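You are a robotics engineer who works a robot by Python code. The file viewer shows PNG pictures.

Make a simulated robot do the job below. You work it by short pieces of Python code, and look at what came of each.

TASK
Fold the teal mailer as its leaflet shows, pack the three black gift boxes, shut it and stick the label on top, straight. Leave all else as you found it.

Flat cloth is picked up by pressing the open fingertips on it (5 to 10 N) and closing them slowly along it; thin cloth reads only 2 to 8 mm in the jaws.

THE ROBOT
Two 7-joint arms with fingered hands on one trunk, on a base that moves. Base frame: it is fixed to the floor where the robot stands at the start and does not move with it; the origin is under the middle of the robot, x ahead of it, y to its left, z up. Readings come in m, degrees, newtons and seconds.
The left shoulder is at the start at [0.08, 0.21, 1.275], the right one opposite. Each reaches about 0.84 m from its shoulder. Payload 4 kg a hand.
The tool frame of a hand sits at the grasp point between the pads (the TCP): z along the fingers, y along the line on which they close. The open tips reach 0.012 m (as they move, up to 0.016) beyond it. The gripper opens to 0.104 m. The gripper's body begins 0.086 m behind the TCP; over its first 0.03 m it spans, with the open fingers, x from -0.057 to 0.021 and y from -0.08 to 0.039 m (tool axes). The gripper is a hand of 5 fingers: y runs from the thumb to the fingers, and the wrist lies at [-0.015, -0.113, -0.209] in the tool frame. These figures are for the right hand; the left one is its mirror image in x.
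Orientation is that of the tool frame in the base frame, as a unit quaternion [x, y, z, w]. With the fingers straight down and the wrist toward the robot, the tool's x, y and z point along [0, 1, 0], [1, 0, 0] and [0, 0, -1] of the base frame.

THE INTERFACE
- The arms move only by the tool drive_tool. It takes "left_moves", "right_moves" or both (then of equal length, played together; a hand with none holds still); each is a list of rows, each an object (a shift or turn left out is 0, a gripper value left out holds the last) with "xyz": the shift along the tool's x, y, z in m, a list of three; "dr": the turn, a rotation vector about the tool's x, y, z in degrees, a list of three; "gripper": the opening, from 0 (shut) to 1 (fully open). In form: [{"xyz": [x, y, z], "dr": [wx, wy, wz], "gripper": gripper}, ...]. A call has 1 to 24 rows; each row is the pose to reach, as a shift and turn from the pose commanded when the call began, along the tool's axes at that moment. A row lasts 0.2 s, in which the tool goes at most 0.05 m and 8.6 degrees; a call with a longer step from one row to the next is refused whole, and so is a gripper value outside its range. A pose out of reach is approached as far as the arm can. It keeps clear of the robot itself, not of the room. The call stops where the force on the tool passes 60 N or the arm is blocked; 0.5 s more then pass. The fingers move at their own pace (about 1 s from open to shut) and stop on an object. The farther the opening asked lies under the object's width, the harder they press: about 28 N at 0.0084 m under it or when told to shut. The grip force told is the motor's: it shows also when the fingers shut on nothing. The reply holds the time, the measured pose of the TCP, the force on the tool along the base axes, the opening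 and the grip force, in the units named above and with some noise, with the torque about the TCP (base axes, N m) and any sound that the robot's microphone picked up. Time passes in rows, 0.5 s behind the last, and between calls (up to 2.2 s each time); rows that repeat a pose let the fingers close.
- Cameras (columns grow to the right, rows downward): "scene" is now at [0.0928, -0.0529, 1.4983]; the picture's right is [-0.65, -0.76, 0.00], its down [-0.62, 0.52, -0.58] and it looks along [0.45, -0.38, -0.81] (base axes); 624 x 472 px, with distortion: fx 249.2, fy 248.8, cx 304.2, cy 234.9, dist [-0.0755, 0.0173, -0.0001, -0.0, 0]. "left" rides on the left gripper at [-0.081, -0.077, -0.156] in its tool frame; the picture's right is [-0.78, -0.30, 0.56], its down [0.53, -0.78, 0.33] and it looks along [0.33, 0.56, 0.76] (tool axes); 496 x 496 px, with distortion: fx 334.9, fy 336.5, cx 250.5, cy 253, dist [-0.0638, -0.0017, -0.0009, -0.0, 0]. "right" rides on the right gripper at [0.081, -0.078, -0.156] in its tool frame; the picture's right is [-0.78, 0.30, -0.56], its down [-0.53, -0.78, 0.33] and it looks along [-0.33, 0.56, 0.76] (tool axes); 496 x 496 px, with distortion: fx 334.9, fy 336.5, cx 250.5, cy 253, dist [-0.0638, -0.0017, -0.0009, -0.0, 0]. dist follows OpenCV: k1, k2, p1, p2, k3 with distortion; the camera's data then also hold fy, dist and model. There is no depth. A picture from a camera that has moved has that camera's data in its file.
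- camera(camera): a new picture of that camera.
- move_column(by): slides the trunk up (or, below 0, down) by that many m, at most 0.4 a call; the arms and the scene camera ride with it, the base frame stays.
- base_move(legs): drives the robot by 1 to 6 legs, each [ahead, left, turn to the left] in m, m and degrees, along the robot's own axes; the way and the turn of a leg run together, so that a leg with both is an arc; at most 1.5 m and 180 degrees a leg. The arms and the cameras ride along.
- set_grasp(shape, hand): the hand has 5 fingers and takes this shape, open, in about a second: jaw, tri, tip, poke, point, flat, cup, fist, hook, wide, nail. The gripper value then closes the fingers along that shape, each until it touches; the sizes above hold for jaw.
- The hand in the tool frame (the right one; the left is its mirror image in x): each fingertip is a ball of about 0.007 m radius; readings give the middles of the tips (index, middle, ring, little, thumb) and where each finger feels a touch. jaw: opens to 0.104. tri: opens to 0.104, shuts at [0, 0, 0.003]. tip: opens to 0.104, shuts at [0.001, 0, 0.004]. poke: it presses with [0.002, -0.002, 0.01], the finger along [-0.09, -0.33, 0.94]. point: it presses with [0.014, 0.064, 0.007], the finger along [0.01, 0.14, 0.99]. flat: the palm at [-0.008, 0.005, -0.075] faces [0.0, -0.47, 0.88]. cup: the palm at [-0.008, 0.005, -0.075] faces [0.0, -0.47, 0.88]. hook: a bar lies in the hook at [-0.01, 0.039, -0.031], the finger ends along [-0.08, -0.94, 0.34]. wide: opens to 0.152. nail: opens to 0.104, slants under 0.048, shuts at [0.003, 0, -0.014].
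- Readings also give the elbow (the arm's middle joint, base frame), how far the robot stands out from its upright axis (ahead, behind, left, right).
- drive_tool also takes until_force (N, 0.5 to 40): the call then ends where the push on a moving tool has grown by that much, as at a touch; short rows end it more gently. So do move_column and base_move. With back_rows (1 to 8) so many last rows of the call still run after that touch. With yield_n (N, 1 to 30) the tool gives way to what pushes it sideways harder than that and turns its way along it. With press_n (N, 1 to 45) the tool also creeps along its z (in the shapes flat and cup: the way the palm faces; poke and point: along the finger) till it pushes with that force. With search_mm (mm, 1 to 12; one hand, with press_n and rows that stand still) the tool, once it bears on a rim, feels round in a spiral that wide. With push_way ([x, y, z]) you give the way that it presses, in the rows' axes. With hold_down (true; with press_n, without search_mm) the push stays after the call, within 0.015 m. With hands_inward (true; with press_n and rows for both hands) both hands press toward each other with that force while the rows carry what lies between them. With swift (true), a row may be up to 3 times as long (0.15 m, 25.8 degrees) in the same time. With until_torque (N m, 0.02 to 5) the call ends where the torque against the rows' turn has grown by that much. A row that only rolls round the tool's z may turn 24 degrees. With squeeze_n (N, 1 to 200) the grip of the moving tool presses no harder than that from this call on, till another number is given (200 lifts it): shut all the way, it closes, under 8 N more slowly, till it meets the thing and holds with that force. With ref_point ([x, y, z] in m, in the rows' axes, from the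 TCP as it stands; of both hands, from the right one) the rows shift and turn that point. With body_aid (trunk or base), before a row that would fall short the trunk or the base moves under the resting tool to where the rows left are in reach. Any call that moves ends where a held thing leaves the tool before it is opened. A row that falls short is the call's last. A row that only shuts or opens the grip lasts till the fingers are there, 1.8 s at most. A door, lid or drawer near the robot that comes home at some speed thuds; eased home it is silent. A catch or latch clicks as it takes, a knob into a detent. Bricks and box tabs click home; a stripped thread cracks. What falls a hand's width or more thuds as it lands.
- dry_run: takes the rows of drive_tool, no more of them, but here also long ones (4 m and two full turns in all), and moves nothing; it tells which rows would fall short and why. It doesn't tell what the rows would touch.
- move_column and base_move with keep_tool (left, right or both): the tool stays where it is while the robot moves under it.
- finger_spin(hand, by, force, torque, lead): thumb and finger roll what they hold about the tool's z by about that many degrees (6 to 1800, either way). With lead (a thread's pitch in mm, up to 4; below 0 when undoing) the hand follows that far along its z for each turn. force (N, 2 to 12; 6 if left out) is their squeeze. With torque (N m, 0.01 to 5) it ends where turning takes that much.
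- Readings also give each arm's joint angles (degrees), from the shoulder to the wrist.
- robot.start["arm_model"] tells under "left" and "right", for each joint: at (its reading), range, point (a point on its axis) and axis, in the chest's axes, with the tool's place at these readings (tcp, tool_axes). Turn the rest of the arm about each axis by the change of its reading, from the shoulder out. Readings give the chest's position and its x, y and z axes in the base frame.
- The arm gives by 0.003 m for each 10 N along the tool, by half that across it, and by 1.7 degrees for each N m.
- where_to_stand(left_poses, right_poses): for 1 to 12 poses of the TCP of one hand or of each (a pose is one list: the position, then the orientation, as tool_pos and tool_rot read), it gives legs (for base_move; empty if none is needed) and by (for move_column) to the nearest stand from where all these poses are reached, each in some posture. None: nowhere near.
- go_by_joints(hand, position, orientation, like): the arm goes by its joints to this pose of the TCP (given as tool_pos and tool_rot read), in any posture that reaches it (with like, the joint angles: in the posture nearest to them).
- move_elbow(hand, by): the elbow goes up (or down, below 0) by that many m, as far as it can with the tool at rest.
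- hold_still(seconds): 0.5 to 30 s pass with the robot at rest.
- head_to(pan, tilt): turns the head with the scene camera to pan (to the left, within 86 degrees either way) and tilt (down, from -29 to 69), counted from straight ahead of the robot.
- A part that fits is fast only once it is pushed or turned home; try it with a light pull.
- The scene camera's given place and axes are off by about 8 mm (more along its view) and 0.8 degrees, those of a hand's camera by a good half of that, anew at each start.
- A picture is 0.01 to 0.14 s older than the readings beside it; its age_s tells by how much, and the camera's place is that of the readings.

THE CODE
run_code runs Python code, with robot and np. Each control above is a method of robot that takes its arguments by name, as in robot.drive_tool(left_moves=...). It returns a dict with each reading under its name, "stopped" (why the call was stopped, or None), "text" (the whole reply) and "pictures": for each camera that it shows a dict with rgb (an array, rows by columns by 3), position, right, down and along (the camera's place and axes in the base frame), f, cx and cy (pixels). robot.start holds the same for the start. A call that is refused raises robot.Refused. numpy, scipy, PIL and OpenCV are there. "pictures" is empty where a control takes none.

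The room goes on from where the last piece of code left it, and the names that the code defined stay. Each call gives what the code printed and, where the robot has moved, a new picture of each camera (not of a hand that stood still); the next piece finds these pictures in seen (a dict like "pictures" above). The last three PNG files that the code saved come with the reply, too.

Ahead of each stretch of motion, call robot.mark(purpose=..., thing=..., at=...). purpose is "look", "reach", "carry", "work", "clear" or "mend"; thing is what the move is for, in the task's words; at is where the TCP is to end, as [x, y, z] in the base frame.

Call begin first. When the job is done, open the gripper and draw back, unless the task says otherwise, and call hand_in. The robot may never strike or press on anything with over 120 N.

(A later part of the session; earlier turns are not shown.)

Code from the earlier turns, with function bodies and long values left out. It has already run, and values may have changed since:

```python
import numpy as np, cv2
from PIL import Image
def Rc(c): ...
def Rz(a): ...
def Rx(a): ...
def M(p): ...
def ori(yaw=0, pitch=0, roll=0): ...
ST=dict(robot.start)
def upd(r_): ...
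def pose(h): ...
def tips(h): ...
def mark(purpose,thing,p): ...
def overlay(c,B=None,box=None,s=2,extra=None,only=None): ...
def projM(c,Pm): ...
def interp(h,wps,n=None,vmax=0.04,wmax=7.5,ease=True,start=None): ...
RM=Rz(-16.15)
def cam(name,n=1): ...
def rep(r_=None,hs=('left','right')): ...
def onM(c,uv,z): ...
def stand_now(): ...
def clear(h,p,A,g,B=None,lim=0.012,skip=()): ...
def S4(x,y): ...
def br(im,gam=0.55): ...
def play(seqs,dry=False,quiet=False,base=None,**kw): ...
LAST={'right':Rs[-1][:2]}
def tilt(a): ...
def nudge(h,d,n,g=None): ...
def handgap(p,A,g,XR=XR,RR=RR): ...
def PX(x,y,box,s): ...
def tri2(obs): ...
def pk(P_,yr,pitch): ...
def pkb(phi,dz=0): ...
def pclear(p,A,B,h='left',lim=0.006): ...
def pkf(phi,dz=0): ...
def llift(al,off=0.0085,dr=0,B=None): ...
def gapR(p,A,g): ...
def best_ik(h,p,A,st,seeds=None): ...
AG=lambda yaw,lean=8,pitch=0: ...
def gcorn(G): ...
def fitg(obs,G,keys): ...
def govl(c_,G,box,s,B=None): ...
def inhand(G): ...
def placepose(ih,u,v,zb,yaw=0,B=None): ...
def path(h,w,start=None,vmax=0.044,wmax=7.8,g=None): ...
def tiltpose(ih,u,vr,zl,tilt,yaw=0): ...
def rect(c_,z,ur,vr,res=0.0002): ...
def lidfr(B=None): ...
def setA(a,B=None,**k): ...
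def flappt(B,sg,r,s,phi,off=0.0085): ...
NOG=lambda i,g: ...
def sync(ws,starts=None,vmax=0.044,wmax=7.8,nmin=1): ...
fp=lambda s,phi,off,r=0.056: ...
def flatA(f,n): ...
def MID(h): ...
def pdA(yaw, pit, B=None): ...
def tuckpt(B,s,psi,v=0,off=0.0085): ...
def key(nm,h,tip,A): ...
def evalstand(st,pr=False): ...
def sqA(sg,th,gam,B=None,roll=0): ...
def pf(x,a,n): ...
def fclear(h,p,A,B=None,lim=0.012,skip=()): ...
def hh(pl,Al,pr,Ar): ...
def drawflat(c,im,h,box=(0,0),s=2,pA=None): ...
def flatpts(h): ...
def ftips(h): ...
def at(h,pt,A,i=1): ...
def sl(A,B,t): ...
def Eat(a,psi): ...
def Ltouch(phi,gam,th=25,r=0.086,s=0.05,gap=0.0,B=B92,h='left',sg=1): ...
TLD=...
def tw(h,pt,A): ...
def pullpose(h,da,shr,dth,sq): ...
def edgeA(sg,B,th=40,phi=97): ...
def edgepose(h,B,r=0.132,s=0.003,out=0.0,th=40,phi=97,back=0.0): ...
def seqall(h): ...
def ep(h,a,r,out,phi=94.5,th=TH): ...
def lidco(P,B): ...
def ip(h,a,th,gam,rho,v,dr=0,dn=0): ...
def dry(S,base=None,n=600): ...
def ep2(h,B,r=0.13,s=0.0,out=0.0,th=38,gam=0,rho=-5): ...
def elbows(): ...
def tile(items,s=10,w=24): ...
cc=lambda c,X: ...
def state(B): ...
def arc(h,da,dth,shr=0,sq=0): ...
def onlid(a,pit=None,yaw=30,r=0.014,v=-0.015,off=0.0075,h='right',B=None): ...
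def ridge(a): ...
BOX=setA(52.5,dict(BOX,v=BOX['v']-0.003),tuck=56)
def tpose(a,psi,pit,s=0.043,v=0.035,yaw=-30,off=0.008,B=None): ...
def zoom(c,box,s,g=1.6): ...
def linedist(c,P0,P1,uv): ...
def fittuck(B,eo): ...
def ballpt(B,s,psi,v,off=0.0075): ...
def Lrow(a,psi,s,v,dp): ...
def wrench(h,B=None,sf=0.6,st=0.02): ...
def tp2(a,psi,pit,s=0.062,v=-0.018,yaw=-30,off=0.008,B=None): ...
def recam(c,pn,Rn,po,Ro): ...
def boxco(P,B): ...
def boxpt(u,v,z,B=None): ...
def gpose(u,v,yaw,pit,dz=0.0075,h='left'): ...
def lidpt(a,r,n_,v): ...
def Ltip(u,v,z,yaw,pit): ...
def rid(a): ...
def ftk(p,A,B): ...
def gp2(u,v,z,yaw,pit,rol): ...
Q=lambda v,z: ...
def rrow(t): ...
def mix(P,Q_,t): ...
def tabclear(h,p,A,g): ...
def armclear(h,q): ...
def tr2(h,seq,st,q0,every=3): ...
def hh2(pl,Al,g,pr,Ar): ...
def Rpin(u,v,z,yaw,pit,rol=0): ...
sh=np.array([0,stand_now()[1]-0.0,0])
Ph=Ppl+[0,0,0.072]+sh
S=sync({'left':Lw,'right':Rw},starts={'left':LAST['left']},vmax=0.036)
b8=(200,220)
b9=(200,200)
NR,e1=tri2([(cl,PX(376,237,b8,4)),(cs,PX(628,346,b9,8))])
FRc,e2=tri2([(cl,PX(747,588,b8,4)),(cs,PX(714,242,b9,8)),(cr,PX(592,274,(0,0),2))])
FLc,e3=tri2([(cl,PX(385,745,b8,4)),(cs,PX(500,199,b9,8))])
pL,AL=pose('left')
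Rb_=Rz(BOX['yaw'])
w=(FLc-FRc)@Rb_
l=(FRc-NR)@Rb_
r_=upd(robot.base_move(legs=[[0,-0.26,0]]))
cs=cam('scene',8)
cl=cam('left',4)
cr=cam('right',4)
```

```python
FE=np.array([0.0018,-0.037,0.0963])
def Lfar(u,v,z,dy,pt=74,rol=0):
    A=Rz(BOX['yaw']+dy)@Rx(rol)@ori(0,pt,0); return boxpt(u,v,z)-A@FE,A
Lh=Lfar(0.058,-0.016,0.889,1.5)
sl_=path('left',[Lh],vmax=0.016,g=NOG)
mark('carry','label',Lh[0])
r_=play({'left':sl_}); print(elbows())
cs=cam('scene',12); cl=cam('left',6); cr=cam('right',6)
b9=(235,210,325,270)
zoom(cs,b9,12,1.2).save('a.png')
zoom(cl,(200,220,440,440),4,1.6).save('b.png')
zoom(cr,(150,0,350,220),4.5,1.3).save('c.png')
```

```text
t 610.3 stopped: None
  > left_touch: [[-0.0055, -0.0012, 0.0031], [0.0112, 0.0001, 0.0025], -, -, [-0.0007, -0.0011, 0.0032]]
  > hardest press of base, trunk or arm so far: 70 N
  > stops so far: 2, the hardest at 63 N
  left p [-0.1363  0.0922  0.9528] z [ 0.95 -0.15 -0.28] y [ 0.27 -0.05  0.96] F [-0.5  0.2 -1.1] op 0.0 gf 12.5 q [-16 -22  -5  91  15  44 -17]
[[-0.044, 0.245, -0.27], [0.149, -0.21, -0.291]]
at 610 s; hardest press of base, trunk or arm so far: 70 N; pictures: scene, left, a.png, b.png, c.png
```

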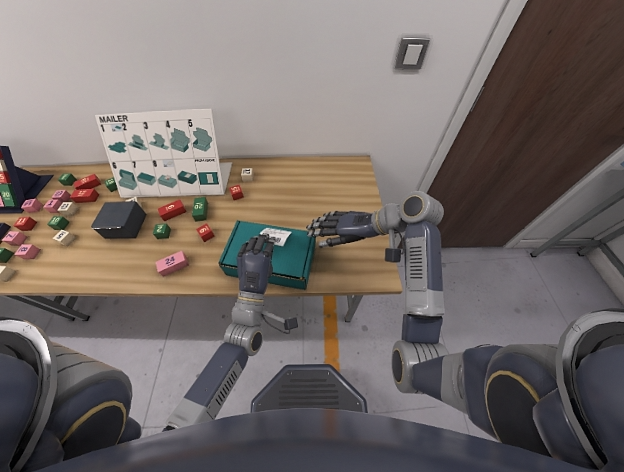

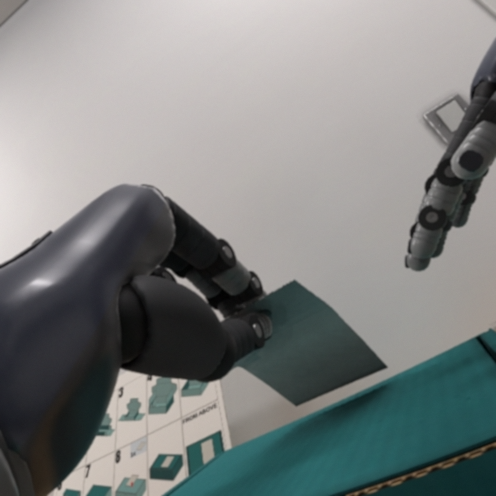

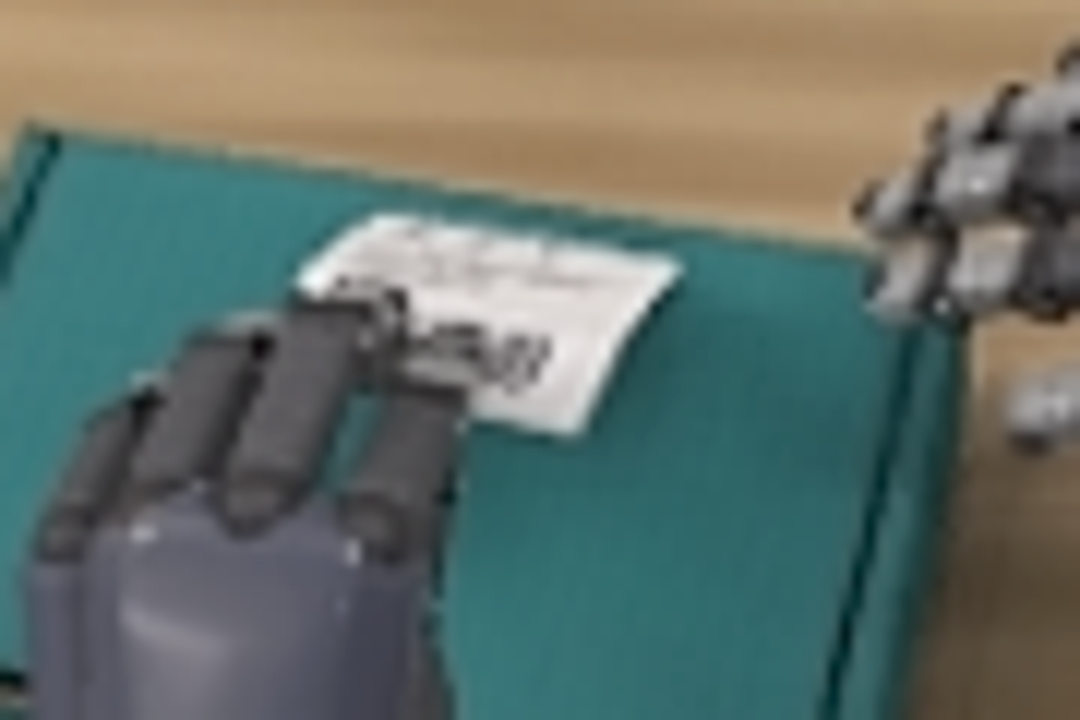

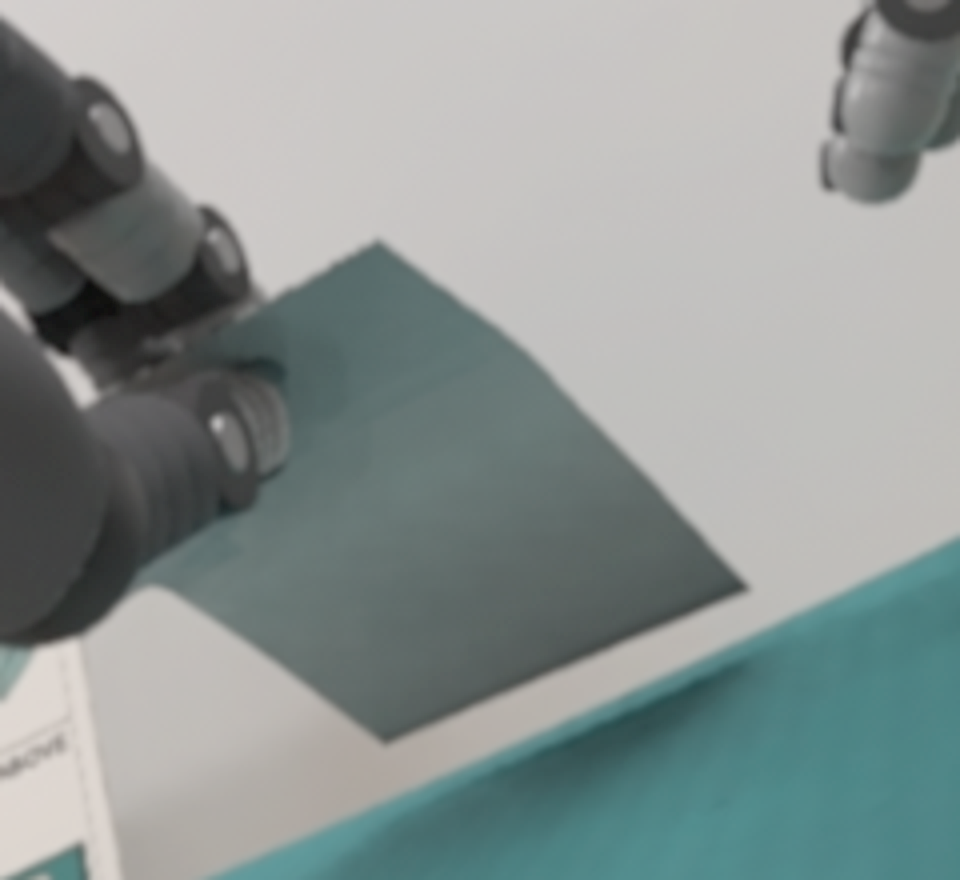

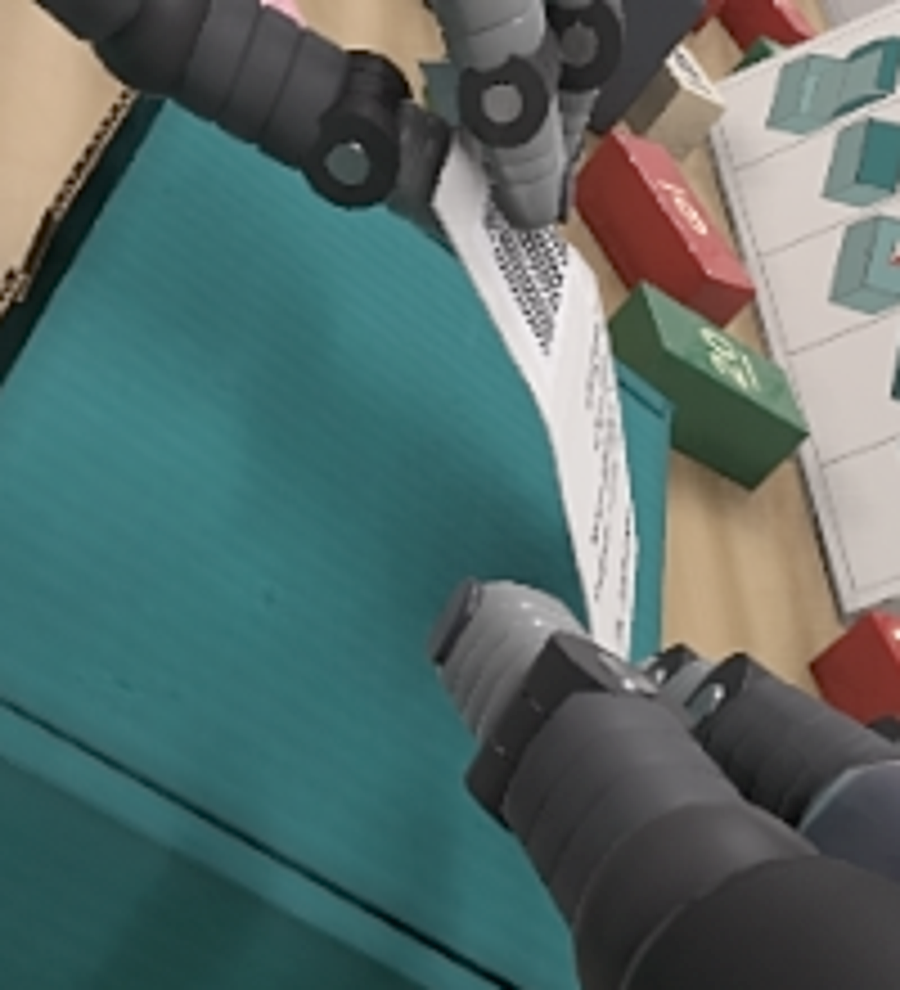

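```python
from scipy.ndimage import map_coordinates
def edgefit(c,a,b,w=2.5,ch=0,n=30):
    a=np.array(a,float); b=np.array(b,float); t=(b-a)/np.linalg.norm(b-a); m=np.array([-t[1],t[0]]); im=c['rgb'][...,ch].astype(float); pts=[]
    s_=np.linspace(-w,w,41)
    for f in np.linspace(0,1,n):
        P=a+f*(b-a); X=P+s_[:,None]*m; pr=map_coordinates(im,[X[:,1],X[:,0]],order=3,mode='nearest'); g=np.abs(np.gradient(pr)); g=np.maximum(g-0.4*g.max(),0)
        pts.append(P+m*(g*s_).sum()/g.sum())
    return np.array(pts)
def rays(c,uv):
    o=M(c['position']); K=np.array([[c['f'],0,c['cx']],[0,c.get('fy',c['f']),c['cy']],[0,0,1]]); 
    xy=cv2.undistortPoints(np.array(uv,np.float64).reshape(-1,1,2),K,np.array(c['dist'],float)).reshape(-1,2)
    D=np.c_[xy,np.ones(len(xy))]@Rc(c); D=D@RM; return o,D/np.linalg.norm(D,axis=1)[:,None]
def pnorm(c,pts):
    o,D=rays(c,pts); u_,s_,vt=np.linalg.svd(D); return o,vt[2],float(np.std(D@vt[2])*c['f'])
def line3(L_):
    PN=[pnorm(c,p) for c,p in L_]; N=np.array([x[1] for x in PN]); d=np.linalg.svd(N)[2][-1]; d=d*np.sign(d[1])
    db=d@Rz(BOX['yaw']); 
    Am=np.vstack([N,Rz(BOX['yaw'])[:,1]]); bm=np.r_[[x[1]@x[0] for x in PN],boxpt(0,-0.016,0)@Rz(BOX['yaw'])[:,1]]
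    X=np.linalg.lstsq(Am,bm,rcond=None)[0]
    print('yaw',round(np.degrees(np.arctan2(-db[0],db[1])),2),'roll',round(np.degrees(np.arcsin(db[2])),2),'pt',boxco(X,BOX)[0],'rms',[round(x[2],2) for x in PN],'res',np.round(np.degrees(N@d),2))
print(np.round(rays(cs,[projM(cs,np.array([0,0.1,0.88]))[0]])[1],4),np.round((np.array([0,0.1,0.88])-M(cs['position']))/np.linalg.norm(np.array([0,0.1,0.88])-M(cs['position'])),4))
sL=edgefit(cs,PX(395,214,b9,12),PX(660,256,b9,12),2); sB=edgefit(cs,PX(90,136,b9,12),PX(830,250,b9,12),2)
lL=edgefit(cl,PX(410,734,b8,4),PX(725,597,b8,4),4); lB=edgefit(cl,PX(240,868,b8,4),PX(940,545,b8,4),4)
bR=(150,0); rL=edgefit(cr,PX(636,558,bR,4.5),PX(629,648,bR,4.5),2.5); rB=edgefit(cr,PX(668,455,bR,4.5),PX(662,638,bR,4.5),2.5)
print('label'); line3([(cs,sL),(cl,lL)]); line3([(cr,rL),(cl,lL)]); line3([(cs,sL),(cl,lL),(cr,rL)])
print('lid back'); line3([(cs,sB),(cl,lB)]); line3([(cr,rB),(cl,lB)]); line3([(cs,sB),(cl,lB),(cr,rB)])
print(boxco(tri2([(cl,PX(749,589,b8,4)),(cs,PX(685,262,b9,12))])[0],BOX),boxco(tri2([(cl,PX(386,745,b8,4)),(cs,PX(372,211,b9,12)),(cr,PX(637,545,bR,4.5))])[0],BOX),boxco(tri2([(cl,PX(379,240,b8,4)),(cs,PX(580,436,b9,12)),(cr,PX(433,205,bR,4.5))])[0],BOX))
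```

```text
[[ 0.6177  0.127  -0.7761]] [ 0.6177  0.127  -0.7761]
label
yaw 0.37 roll 2.06 pt [ 0.0564 -0.016   0.8922] rms [0.1, 0.1] res [0. 0.]
yaw 0.54 roll 2.09 pt [ 0.0557 -0.016   0.8923] rms [0.19, 0.1] res [-0. -0.]
yaw 0.45 roll 2.07 pt [ 0.0561 -0.016   0.8922] rms [0.1, 0.1, 0.19] res [-0.06 -0.01  0.06]
lid back
yaw -0.72 roll -0.07 pt [ 0.0745 -0.016   0.8812] rms [0.21, 0.04] res [0. 0.]
yaw -0.9 roll -0.1 pt [ 0.0735 -0.016   0.8814] rms [0.12, 0.04] res [-0. -0.]
yaw -0.8 roll -0.07 pt [ 0.0741 -0.016   0.8812] rms [0.21, 0.04, 0.12] res [-0.06 -0.01  0.06]
[[ 0.0566 -0.054   0.8908]] [[0.0578 0.023  0.8921]] [[-0.0353 -0.0554  0.956 ]]
at 610 s; hardest press of base, trunk or arm so far: 70 N; pictures: none, as the robot has not moved
```

```python
L0=Lfar(0.057,-0.016,0.886,0.5,74,-2); L1=Lfar(0.057,-0.016,0.8795,0.5,74,-2); A1=L1[1]; ub=Rz(BOX['yaw'])@[1,0,0]; vb=Rz(BOX['yaw'])@[0,1,0]
print(boxco(L1[0],BOX))
Ls=[L0,L1,(L1[0]-0.005*ub+[0,0,-0.006],A1),(L1[0]-0.010*ub+[0,0,-0.0128],A1),(L1[0]-0.0133*ub+[0,0,-0.019],A1),(L1[0]-0.0155*ub+[0,0,-0.0235],A1)]
print(boxco(Ls[-1][0],BOX),clear('left',*Ls[-1],0.0,BOX,0.02),clear('left',*Ls[-1],0.1,BOX,0.02))
Rh=Rpin(0.040,-0.06,0.915,80,22)
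sr_=interp('right',[Rh],6,0.044,7.8,True)
S={'left':[l+(None,) for l in Ls],'right':[(p,A,None) for p,A,g in sr_]}
print([hh2(l[0],l[1],0,r[0],r[1]) for l,r in zip(S['left'],S['right'])][-2:],hh2(*Ls[-1],0.1,*Rpin(0.040,-0.028,0.886,80,22)))
mark('carry','label',Ls[-1][0])
r_=play(S,base={'left':LAST['left']},until_force=5); print(elbows())
cs=cam('scene',8); cl=cam('left',4); cr=cam('right',4)
zoom(cs,b9,12,1.2).save('a.png')
zoom(cl,(200,220,440,440),4,1.8).save('b.png')
zoom(cr,(100,0,350,250),4,1.3).save('c.png')
```

```text
[[-0.0254 -0.0164  0.9416]]
[[-0.0409 -0.0164  0.9181]] {'front': ('th', 11), 'lid': ('th_t', 14), 'tuck': ('th_t', 14)} {'front': ('th', 9), 'lid': ('th_t', 10), 'tuck': ('th_t', 10)}
[(58, 'idx_t', 'idx_t'), (56, 'idx_t', 'idx_t')] (41, 'idx_t', 'th')
t 612.9 stopped: None
  > left_touch: [[-0.0058, -0.0006, 0.0026], [0.0106, 0.0002, 0.0029], -, -, [-0.0002, -0.0023, 0.0034]]
  > hardest press of base, trunk or arm so far: 70 N
  > stops so far: 2, the hardest at 63 N
  left p [-0.1517  0.0981  0.9203] z [ 0.95 -0.18 -0.27] y [ 0.27 -0.02  0.96] F [ 1.7 -0.   0.7] op 0.0 gf 11.9 q [-18 -22  -4  84  14  51 -12]
  right p [-0.1286 -0.0525  0.8832] z [ 0.04  0.1  -0.99] y [0.35 0.93 0.11] F [ 0.2 -0.3 -0.2] op 0.0 gf 0.1 q [ -3  16  -1  92  38 -87 -60]
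[[-0.047, 0.254, -0.269], [0.147, -0.205, -0.292]]
at 613 s; hardest press of base, trunk or arm so far: 70 N; pictures: scene, right, left, a.png, b.png, c.png
```

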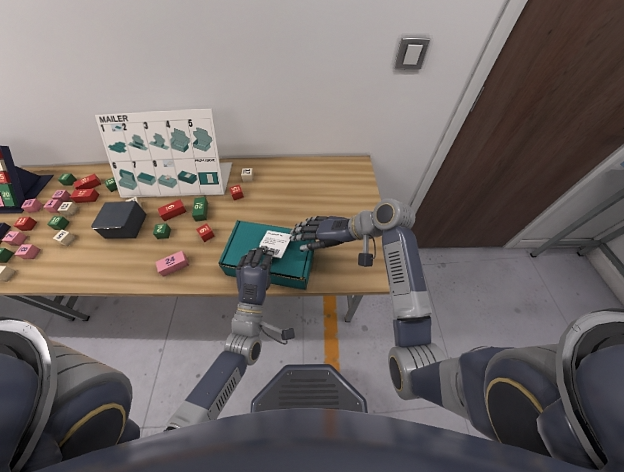

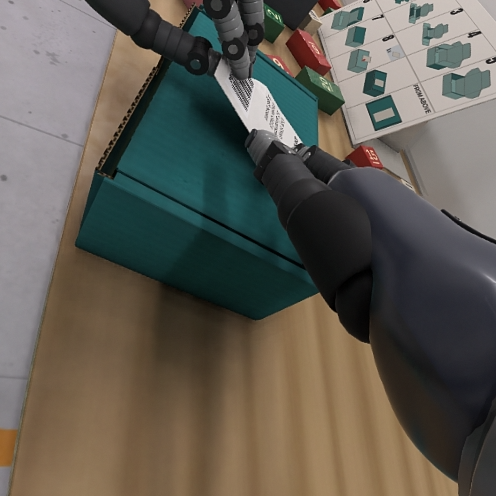

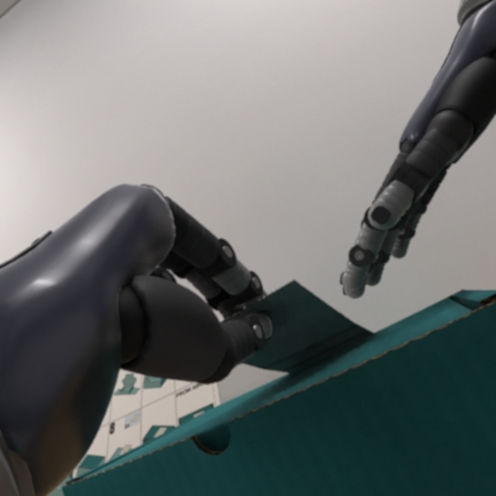

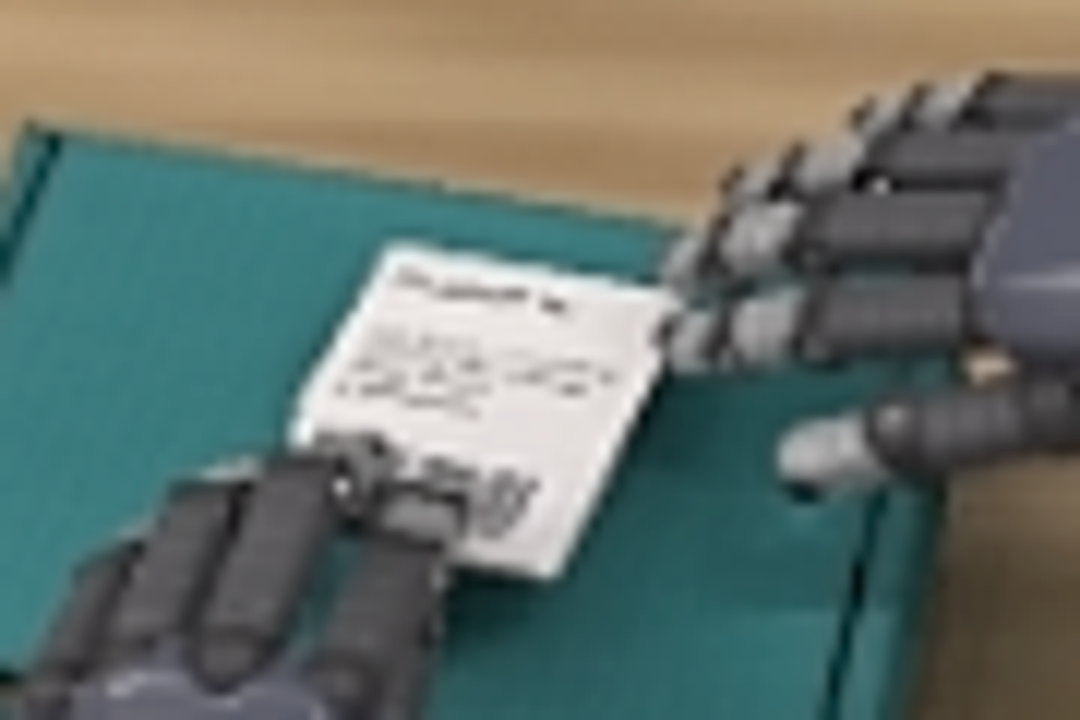

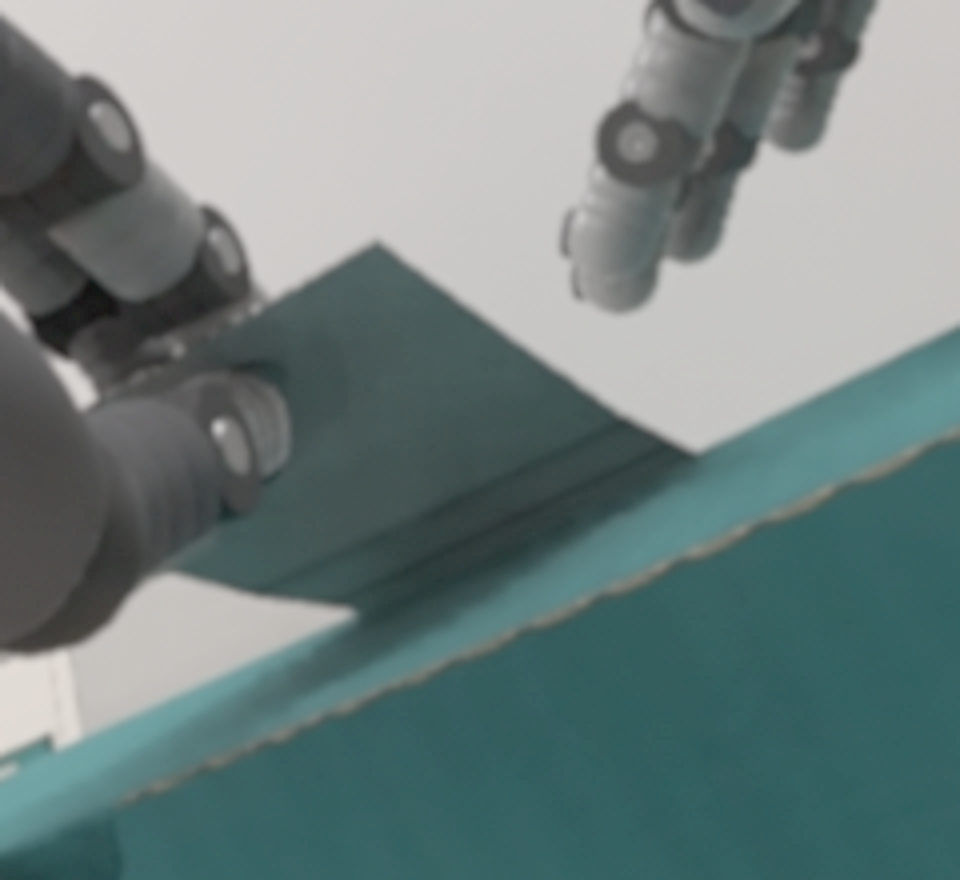

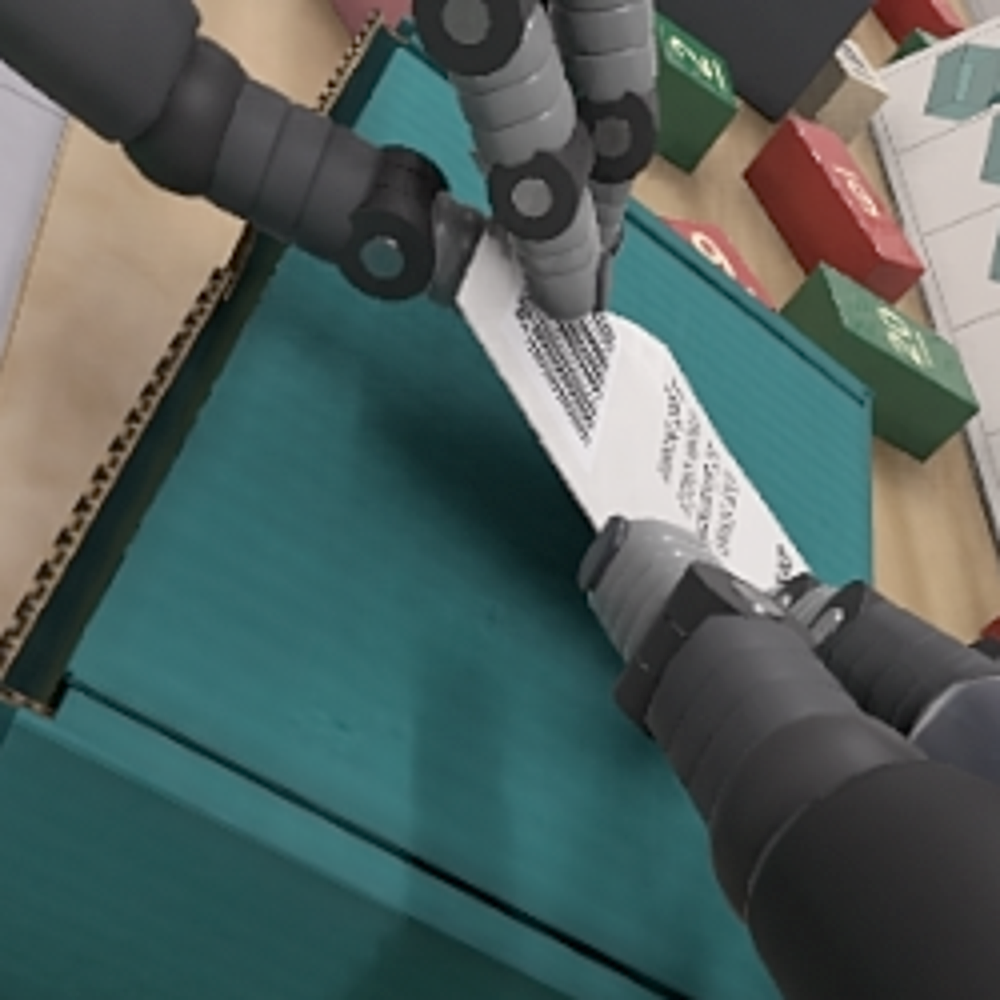

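```python
def linez(c,pts,z):
    o,D=rays(c,pts); X=o+D*((z-o[2])/D[:,2])[:,None]; X=(X-[BOX['u'],BOX['v'],0])@Rz(BOX['yaw']); m=X.mean(0); d=np.linalg.svd(X-m)[2][0]
    ang=np.degrees(np.arctan2(-d[0]*np.sign(d[1]),abs(d[1]))) if abs(d[1])>abs(d[0]) else np.degrees(np.arctan2(d[1]*np.sign(d[0]),abs(d[0])))
    return round(float(ang),2),np.round(m[:2],4).tolist()
a1=linez(cs,edgefit(cs,PX(410,245,b9,12),PX(645,286,b9,12),1.5),0.882); a2=linez(cs,edgefit(cs,PX(90,136,b9,12),PX(660,224,b9,12),2),0.8815); print(a1,a2)
print(boxco(onM(cs,PX(386,241,b9,12),0.882),BOX),boxco(onM(cs,PX(680,290,b9,12),0.882),BOX))
if abs(a1[0]-a2[0])<2:
    Rw=[Rpin(0.044,-0.035,0.902,80,22,-6),Rpin(0.045,-0.026,0.893,80,22,-6),Rpin(0.045,-0.026,0.884,80,22,-6)]
    print(boxco(Rw[-1][0]+TLD['right']@Rw[-1][1].T,BOX))
```

```text
(-1.71, [0.0542, -0.0144]) (-0.75, [0.0751, 0.0307])
[[0.0557 0.0222 0.882 ]] [[ 0.054  -0.0531  0.882 ]]
[[ 0.0203 -0.0337  0.8852]
 [ 0.045  -0.026   0.884 ]
 [ 0.0644 -0.038   0.8885]
 [ 0.0831 -0.0637  0.9014]
 [-0.0147 -0.07    0.9002]]
at 613 s; hardest press of base, trunk or arm so far: 70 N; pictures: none, as the robot has not moved
```

```python
Rw=[Rpin(0.043,-0.04,0.904,80,22,3),Rpin(0.044,-0.028,0.896,80,22,3),Rpin(0.044,-0.026,0.8905,80,22,3),Rpin(0.044,-0.026,0.887,80,22,3),Rpin(0.044,-0.026,0.885,80,22,3)]
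print(boxco(Rw[-1][0]+TLD['right']@Rw[-1][1].T,BOX))
pL,AL=LAST['left']; piv=boxpt(0.054,-0.016,0.882); Lc=(piv+Rz(0.7)@(pL-piv),Rz(0.7)@AL,None)
mark('work','label',Rw[-1][0])
r_=play({'left':[Lc]*5,'right':[r+(None,) for r in Rw]},base=dict(LAST)); wrench('right'); print(boxco(tips('right'),BOX))
cs=cam('scene',8); cl=cam('left',4); cr=cam('right',4)
zoom(cs,b9,12,1.2).save('a.png')
zoom(cl,(200,220,440,440),4,1.8).save('b.png')
zoom(cr,(100,0,350,250),4,1.3).save('c.png')
```

```text
[[ 0.0193 -0.0323  0.8896]
 [ 0.044  -0.026   0.885 ]
 [ 0.0631 -0.0392  0.8864]
 [ 0.0818 -0.0663  0.896 ]
 [-0.0153 -0.067   0.9087]]
t 614.4 stopped: None
  > left_touch: [[-0.0056, -0.0003, 0.0033], [0.0108, -0.0013, 0.0033], -, -, [0.0007, -0.0026, 0.0033]]
  > right_touch: [-, [-0.0098, 0.1075, -0.0163], -, -, -]
  > hardest press of base, trunk or arm so far: 70 N
  > stops so far: 2, the hardest at 63 N
  left p [-0.152   0.0975  0.9204] z [ 0.95 -0.17 -0.27] y [ 0.27 -0.01  0.96] F [ 1.7 -0.4 -0.6] op 0.0 gf 12.2 q [-17 -22  -4  84  14  51 -13]
  right p [-0.1215 -0.0176  0.856 ] z [-0.    0.12 -0.99] y [0.37 0.92 0.11] F [ 0.4 -0.8  2. ] op 0.0 gf 0.1 q [ -7  18  -3  84  39 -80 -57]
right F on box (box axes) [ 0.27  0.31 -1.49] raw [-0.6  0.7 -2. ] closing moment lid 0.052 tuck -0.173 res T [ 0.   -0.01 -0.01]
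[[ 0.0185 -0.0296  0.8924]
 [ 0.0426 -0.0231  0.8886]
 [ 0.0629 -0.0372  0.8895]
 [ 0.0808 -0.0645  0.8979]
 [-0.0162 -0.0659  0.9116]]
at 614 s; hardest press of base, trunk or arm so far: 70 N; pictures: scene, right, a.png, b.png, c.png
```

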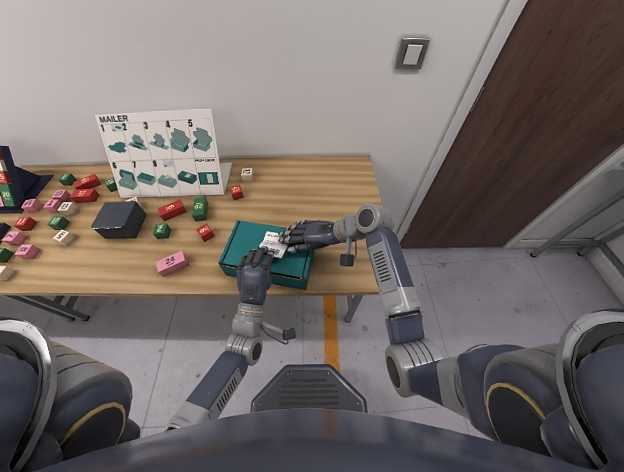

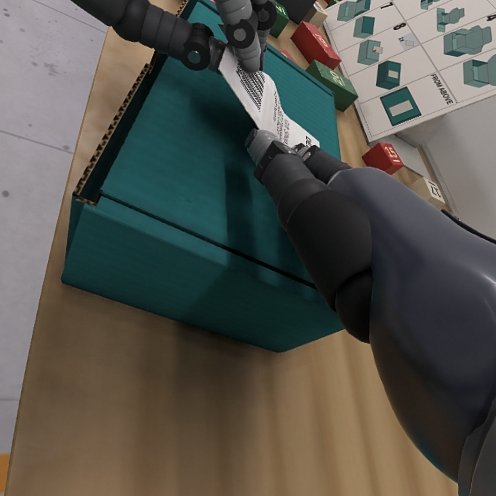

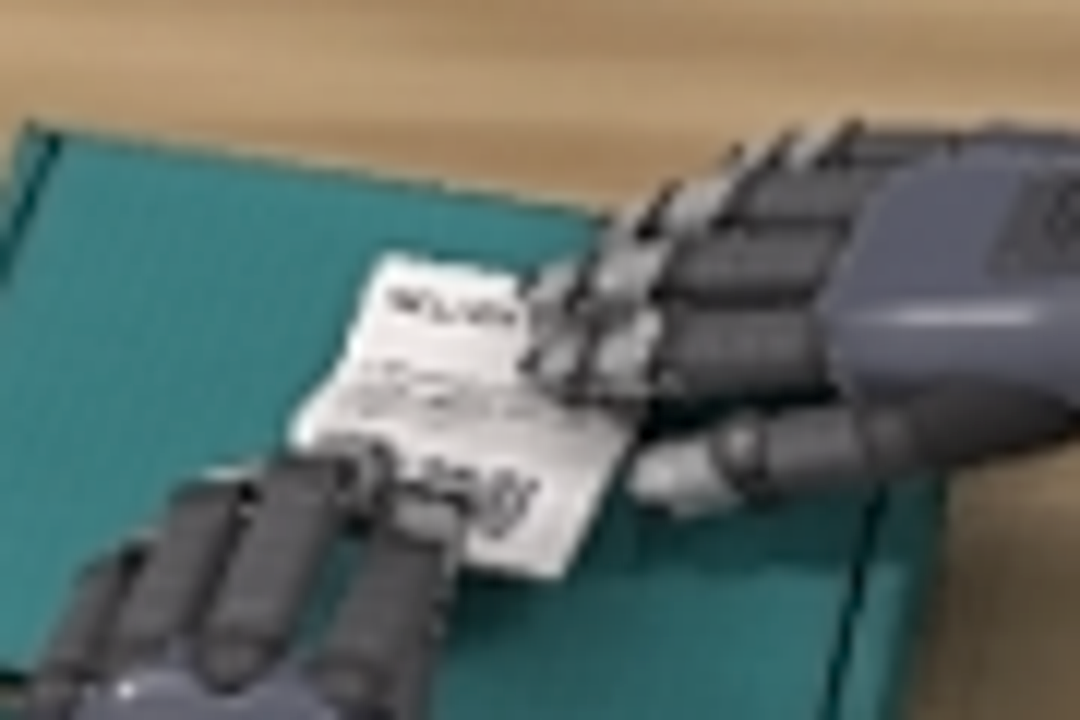

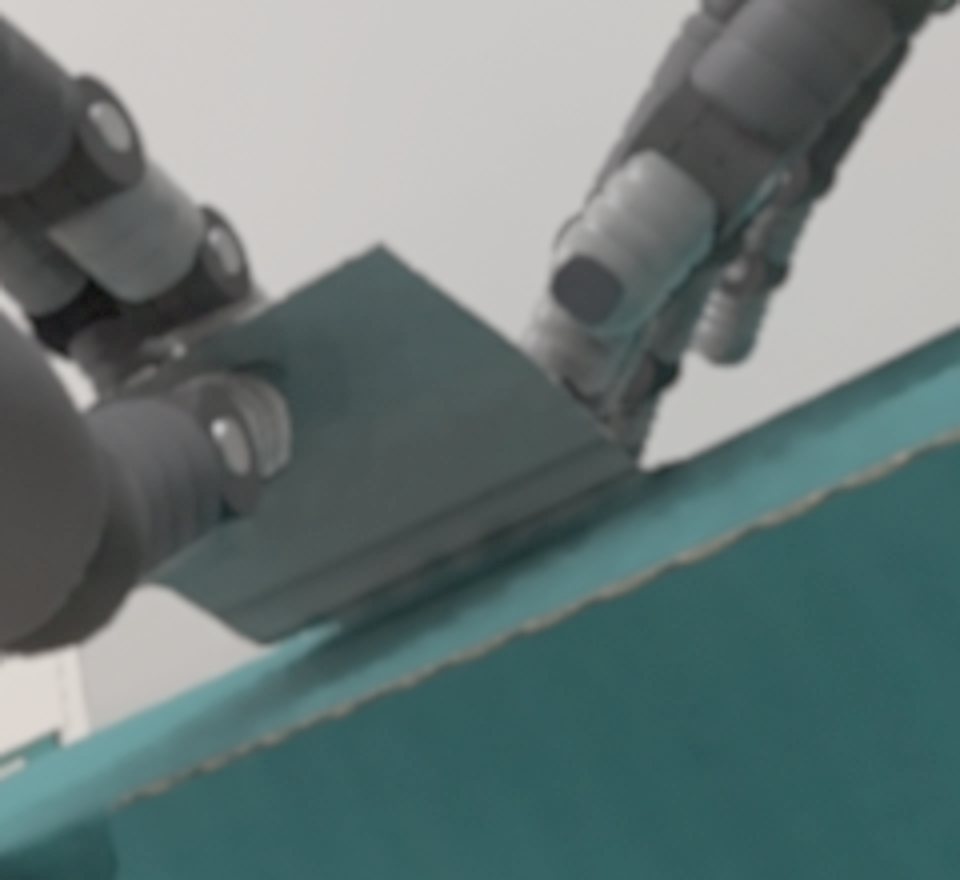

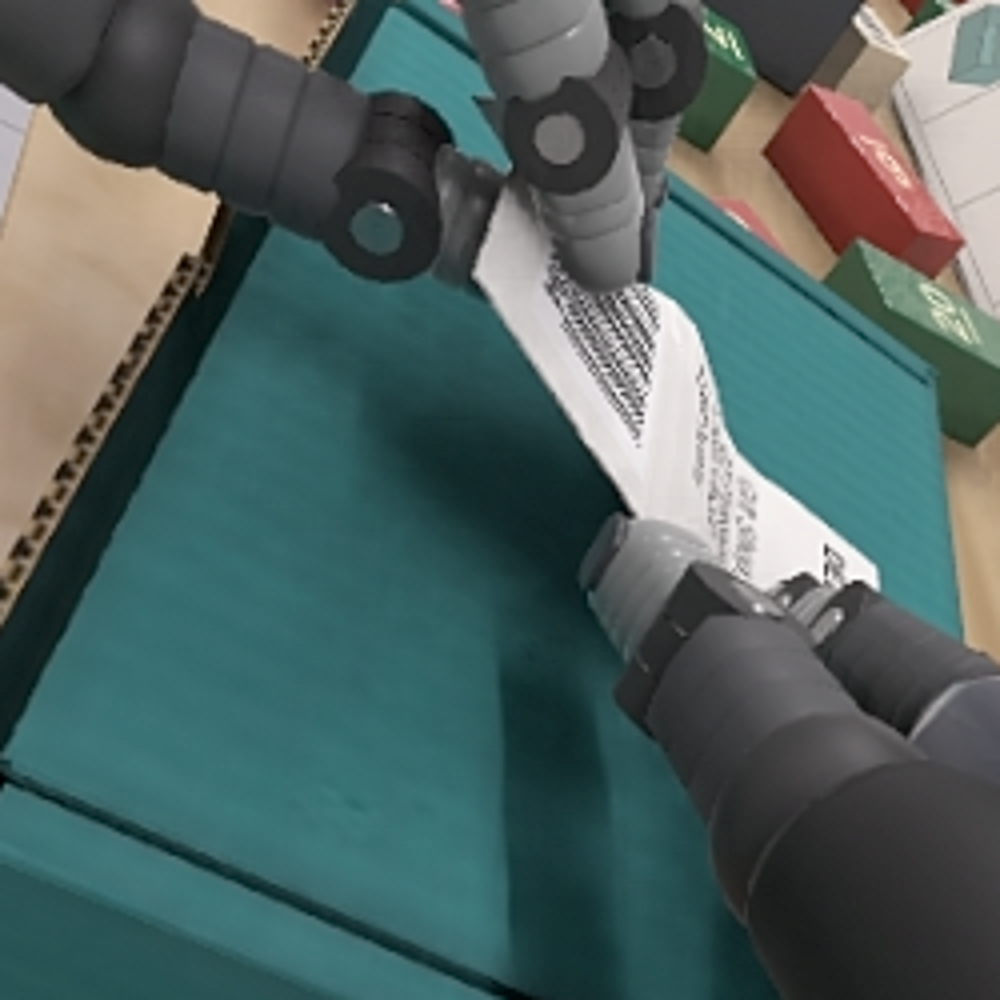

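```python
Rp=Rpin(0.044,-0.026,0.8815,80,22,3)+(None,)
pL,AL=LAST['left']
mark('work','label',Rp[0])
r_=play({'right':[Rpin(0.044,-0.026,0.883,80,22,3)+(None,),Rp]},base=dict(LAST)); wrench('right')
sl_=[(pL,AL,0.13),(pL-0.006*ub+[0,0,0.001],AL,0.16),(pL-0.018*ub+[0,0,0.002],AL,0.2),(pL-0.036*ub+[0,0,0.004],AL,0.22),(pL-0.055*ub+[0,0,0.005],AL,0.22),(pL-0.065*ub+[0,0,0.005],AL,0.22)]
print([clear('left',p,A,g,BOX,0.012) for p,A,g in sl_])
mark('clear','label',sl_[-1][0])
r_=play({'left':sl_},base=dict(LAST)); print(elbows())
cs=cam('scene',8); cl=cam('left',4); cr=cam('right',4)
zoom(cs,(235,210,325,280),12,1.2).save('a.png')
zoom(cl,(200,220,496,440),3.5,1.8).save('b.png')
zoom(cr,(100,0,350,250),4,1.3).save('c.png')
```

```text
t 615.3 stopped: None
  > right_touch: [-, [-0.0097, 0.1061, -0.0137], -, -, -]
  > hardest press of base, trunk or arm so far: 70 N
  > stops so far: 2, the hardest at 63 N
  right p [-0.1205 -0.018   0.8546] z [ 0.01  0.13 -0.99] y [0.37 0.92 0.13] F [-0.7  0.3  4.3] op 0.0 gf 0.1 q [ -6  17  -2  84  40 -79 -58]
right F on box (box axes) [ 0.5  -0.04 -4.5 ] raw [ 0.8 -0.2 -4.3] closing moment lid 0.155 tuck -0.522 res T [0.01 0.03 0.01]
[{'front': ('th', 8), 'lid': ('th_t', 10), 'tuck': ('th_t', 10)}, {'front': ('th_t', 9), 'lid': ('th_t', 11), 'tuck': ('th_t', 11)}, {'front': ('th_t', 10), 'lid': ('th_t', 11), 'tuck': ('th_t', 11)}, {}, {}, {}]
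t 617.8 stopped: None
  > hardest press of base, trunk or arm so far: 70 N
  > stops so far: 2, the hardest at 63 N
  left p [-0.2168  0.1103  0.9259] z [ 0.95 -0.17 -0.27] y [ 0.27 -0.01  0.96] F [-0.5  0.6  0.5] op 0.0228 gf 0.1 q [-17 -34  -6  90  13  57 -13]
[[-0.097, 0.268, -0.237], [0.145, -0.204, -0.29]]
at 618 s; hardest press of base, trunk or arm so far: 70 N; pictures: scene, right, left, a.png, b.png, c.png
```

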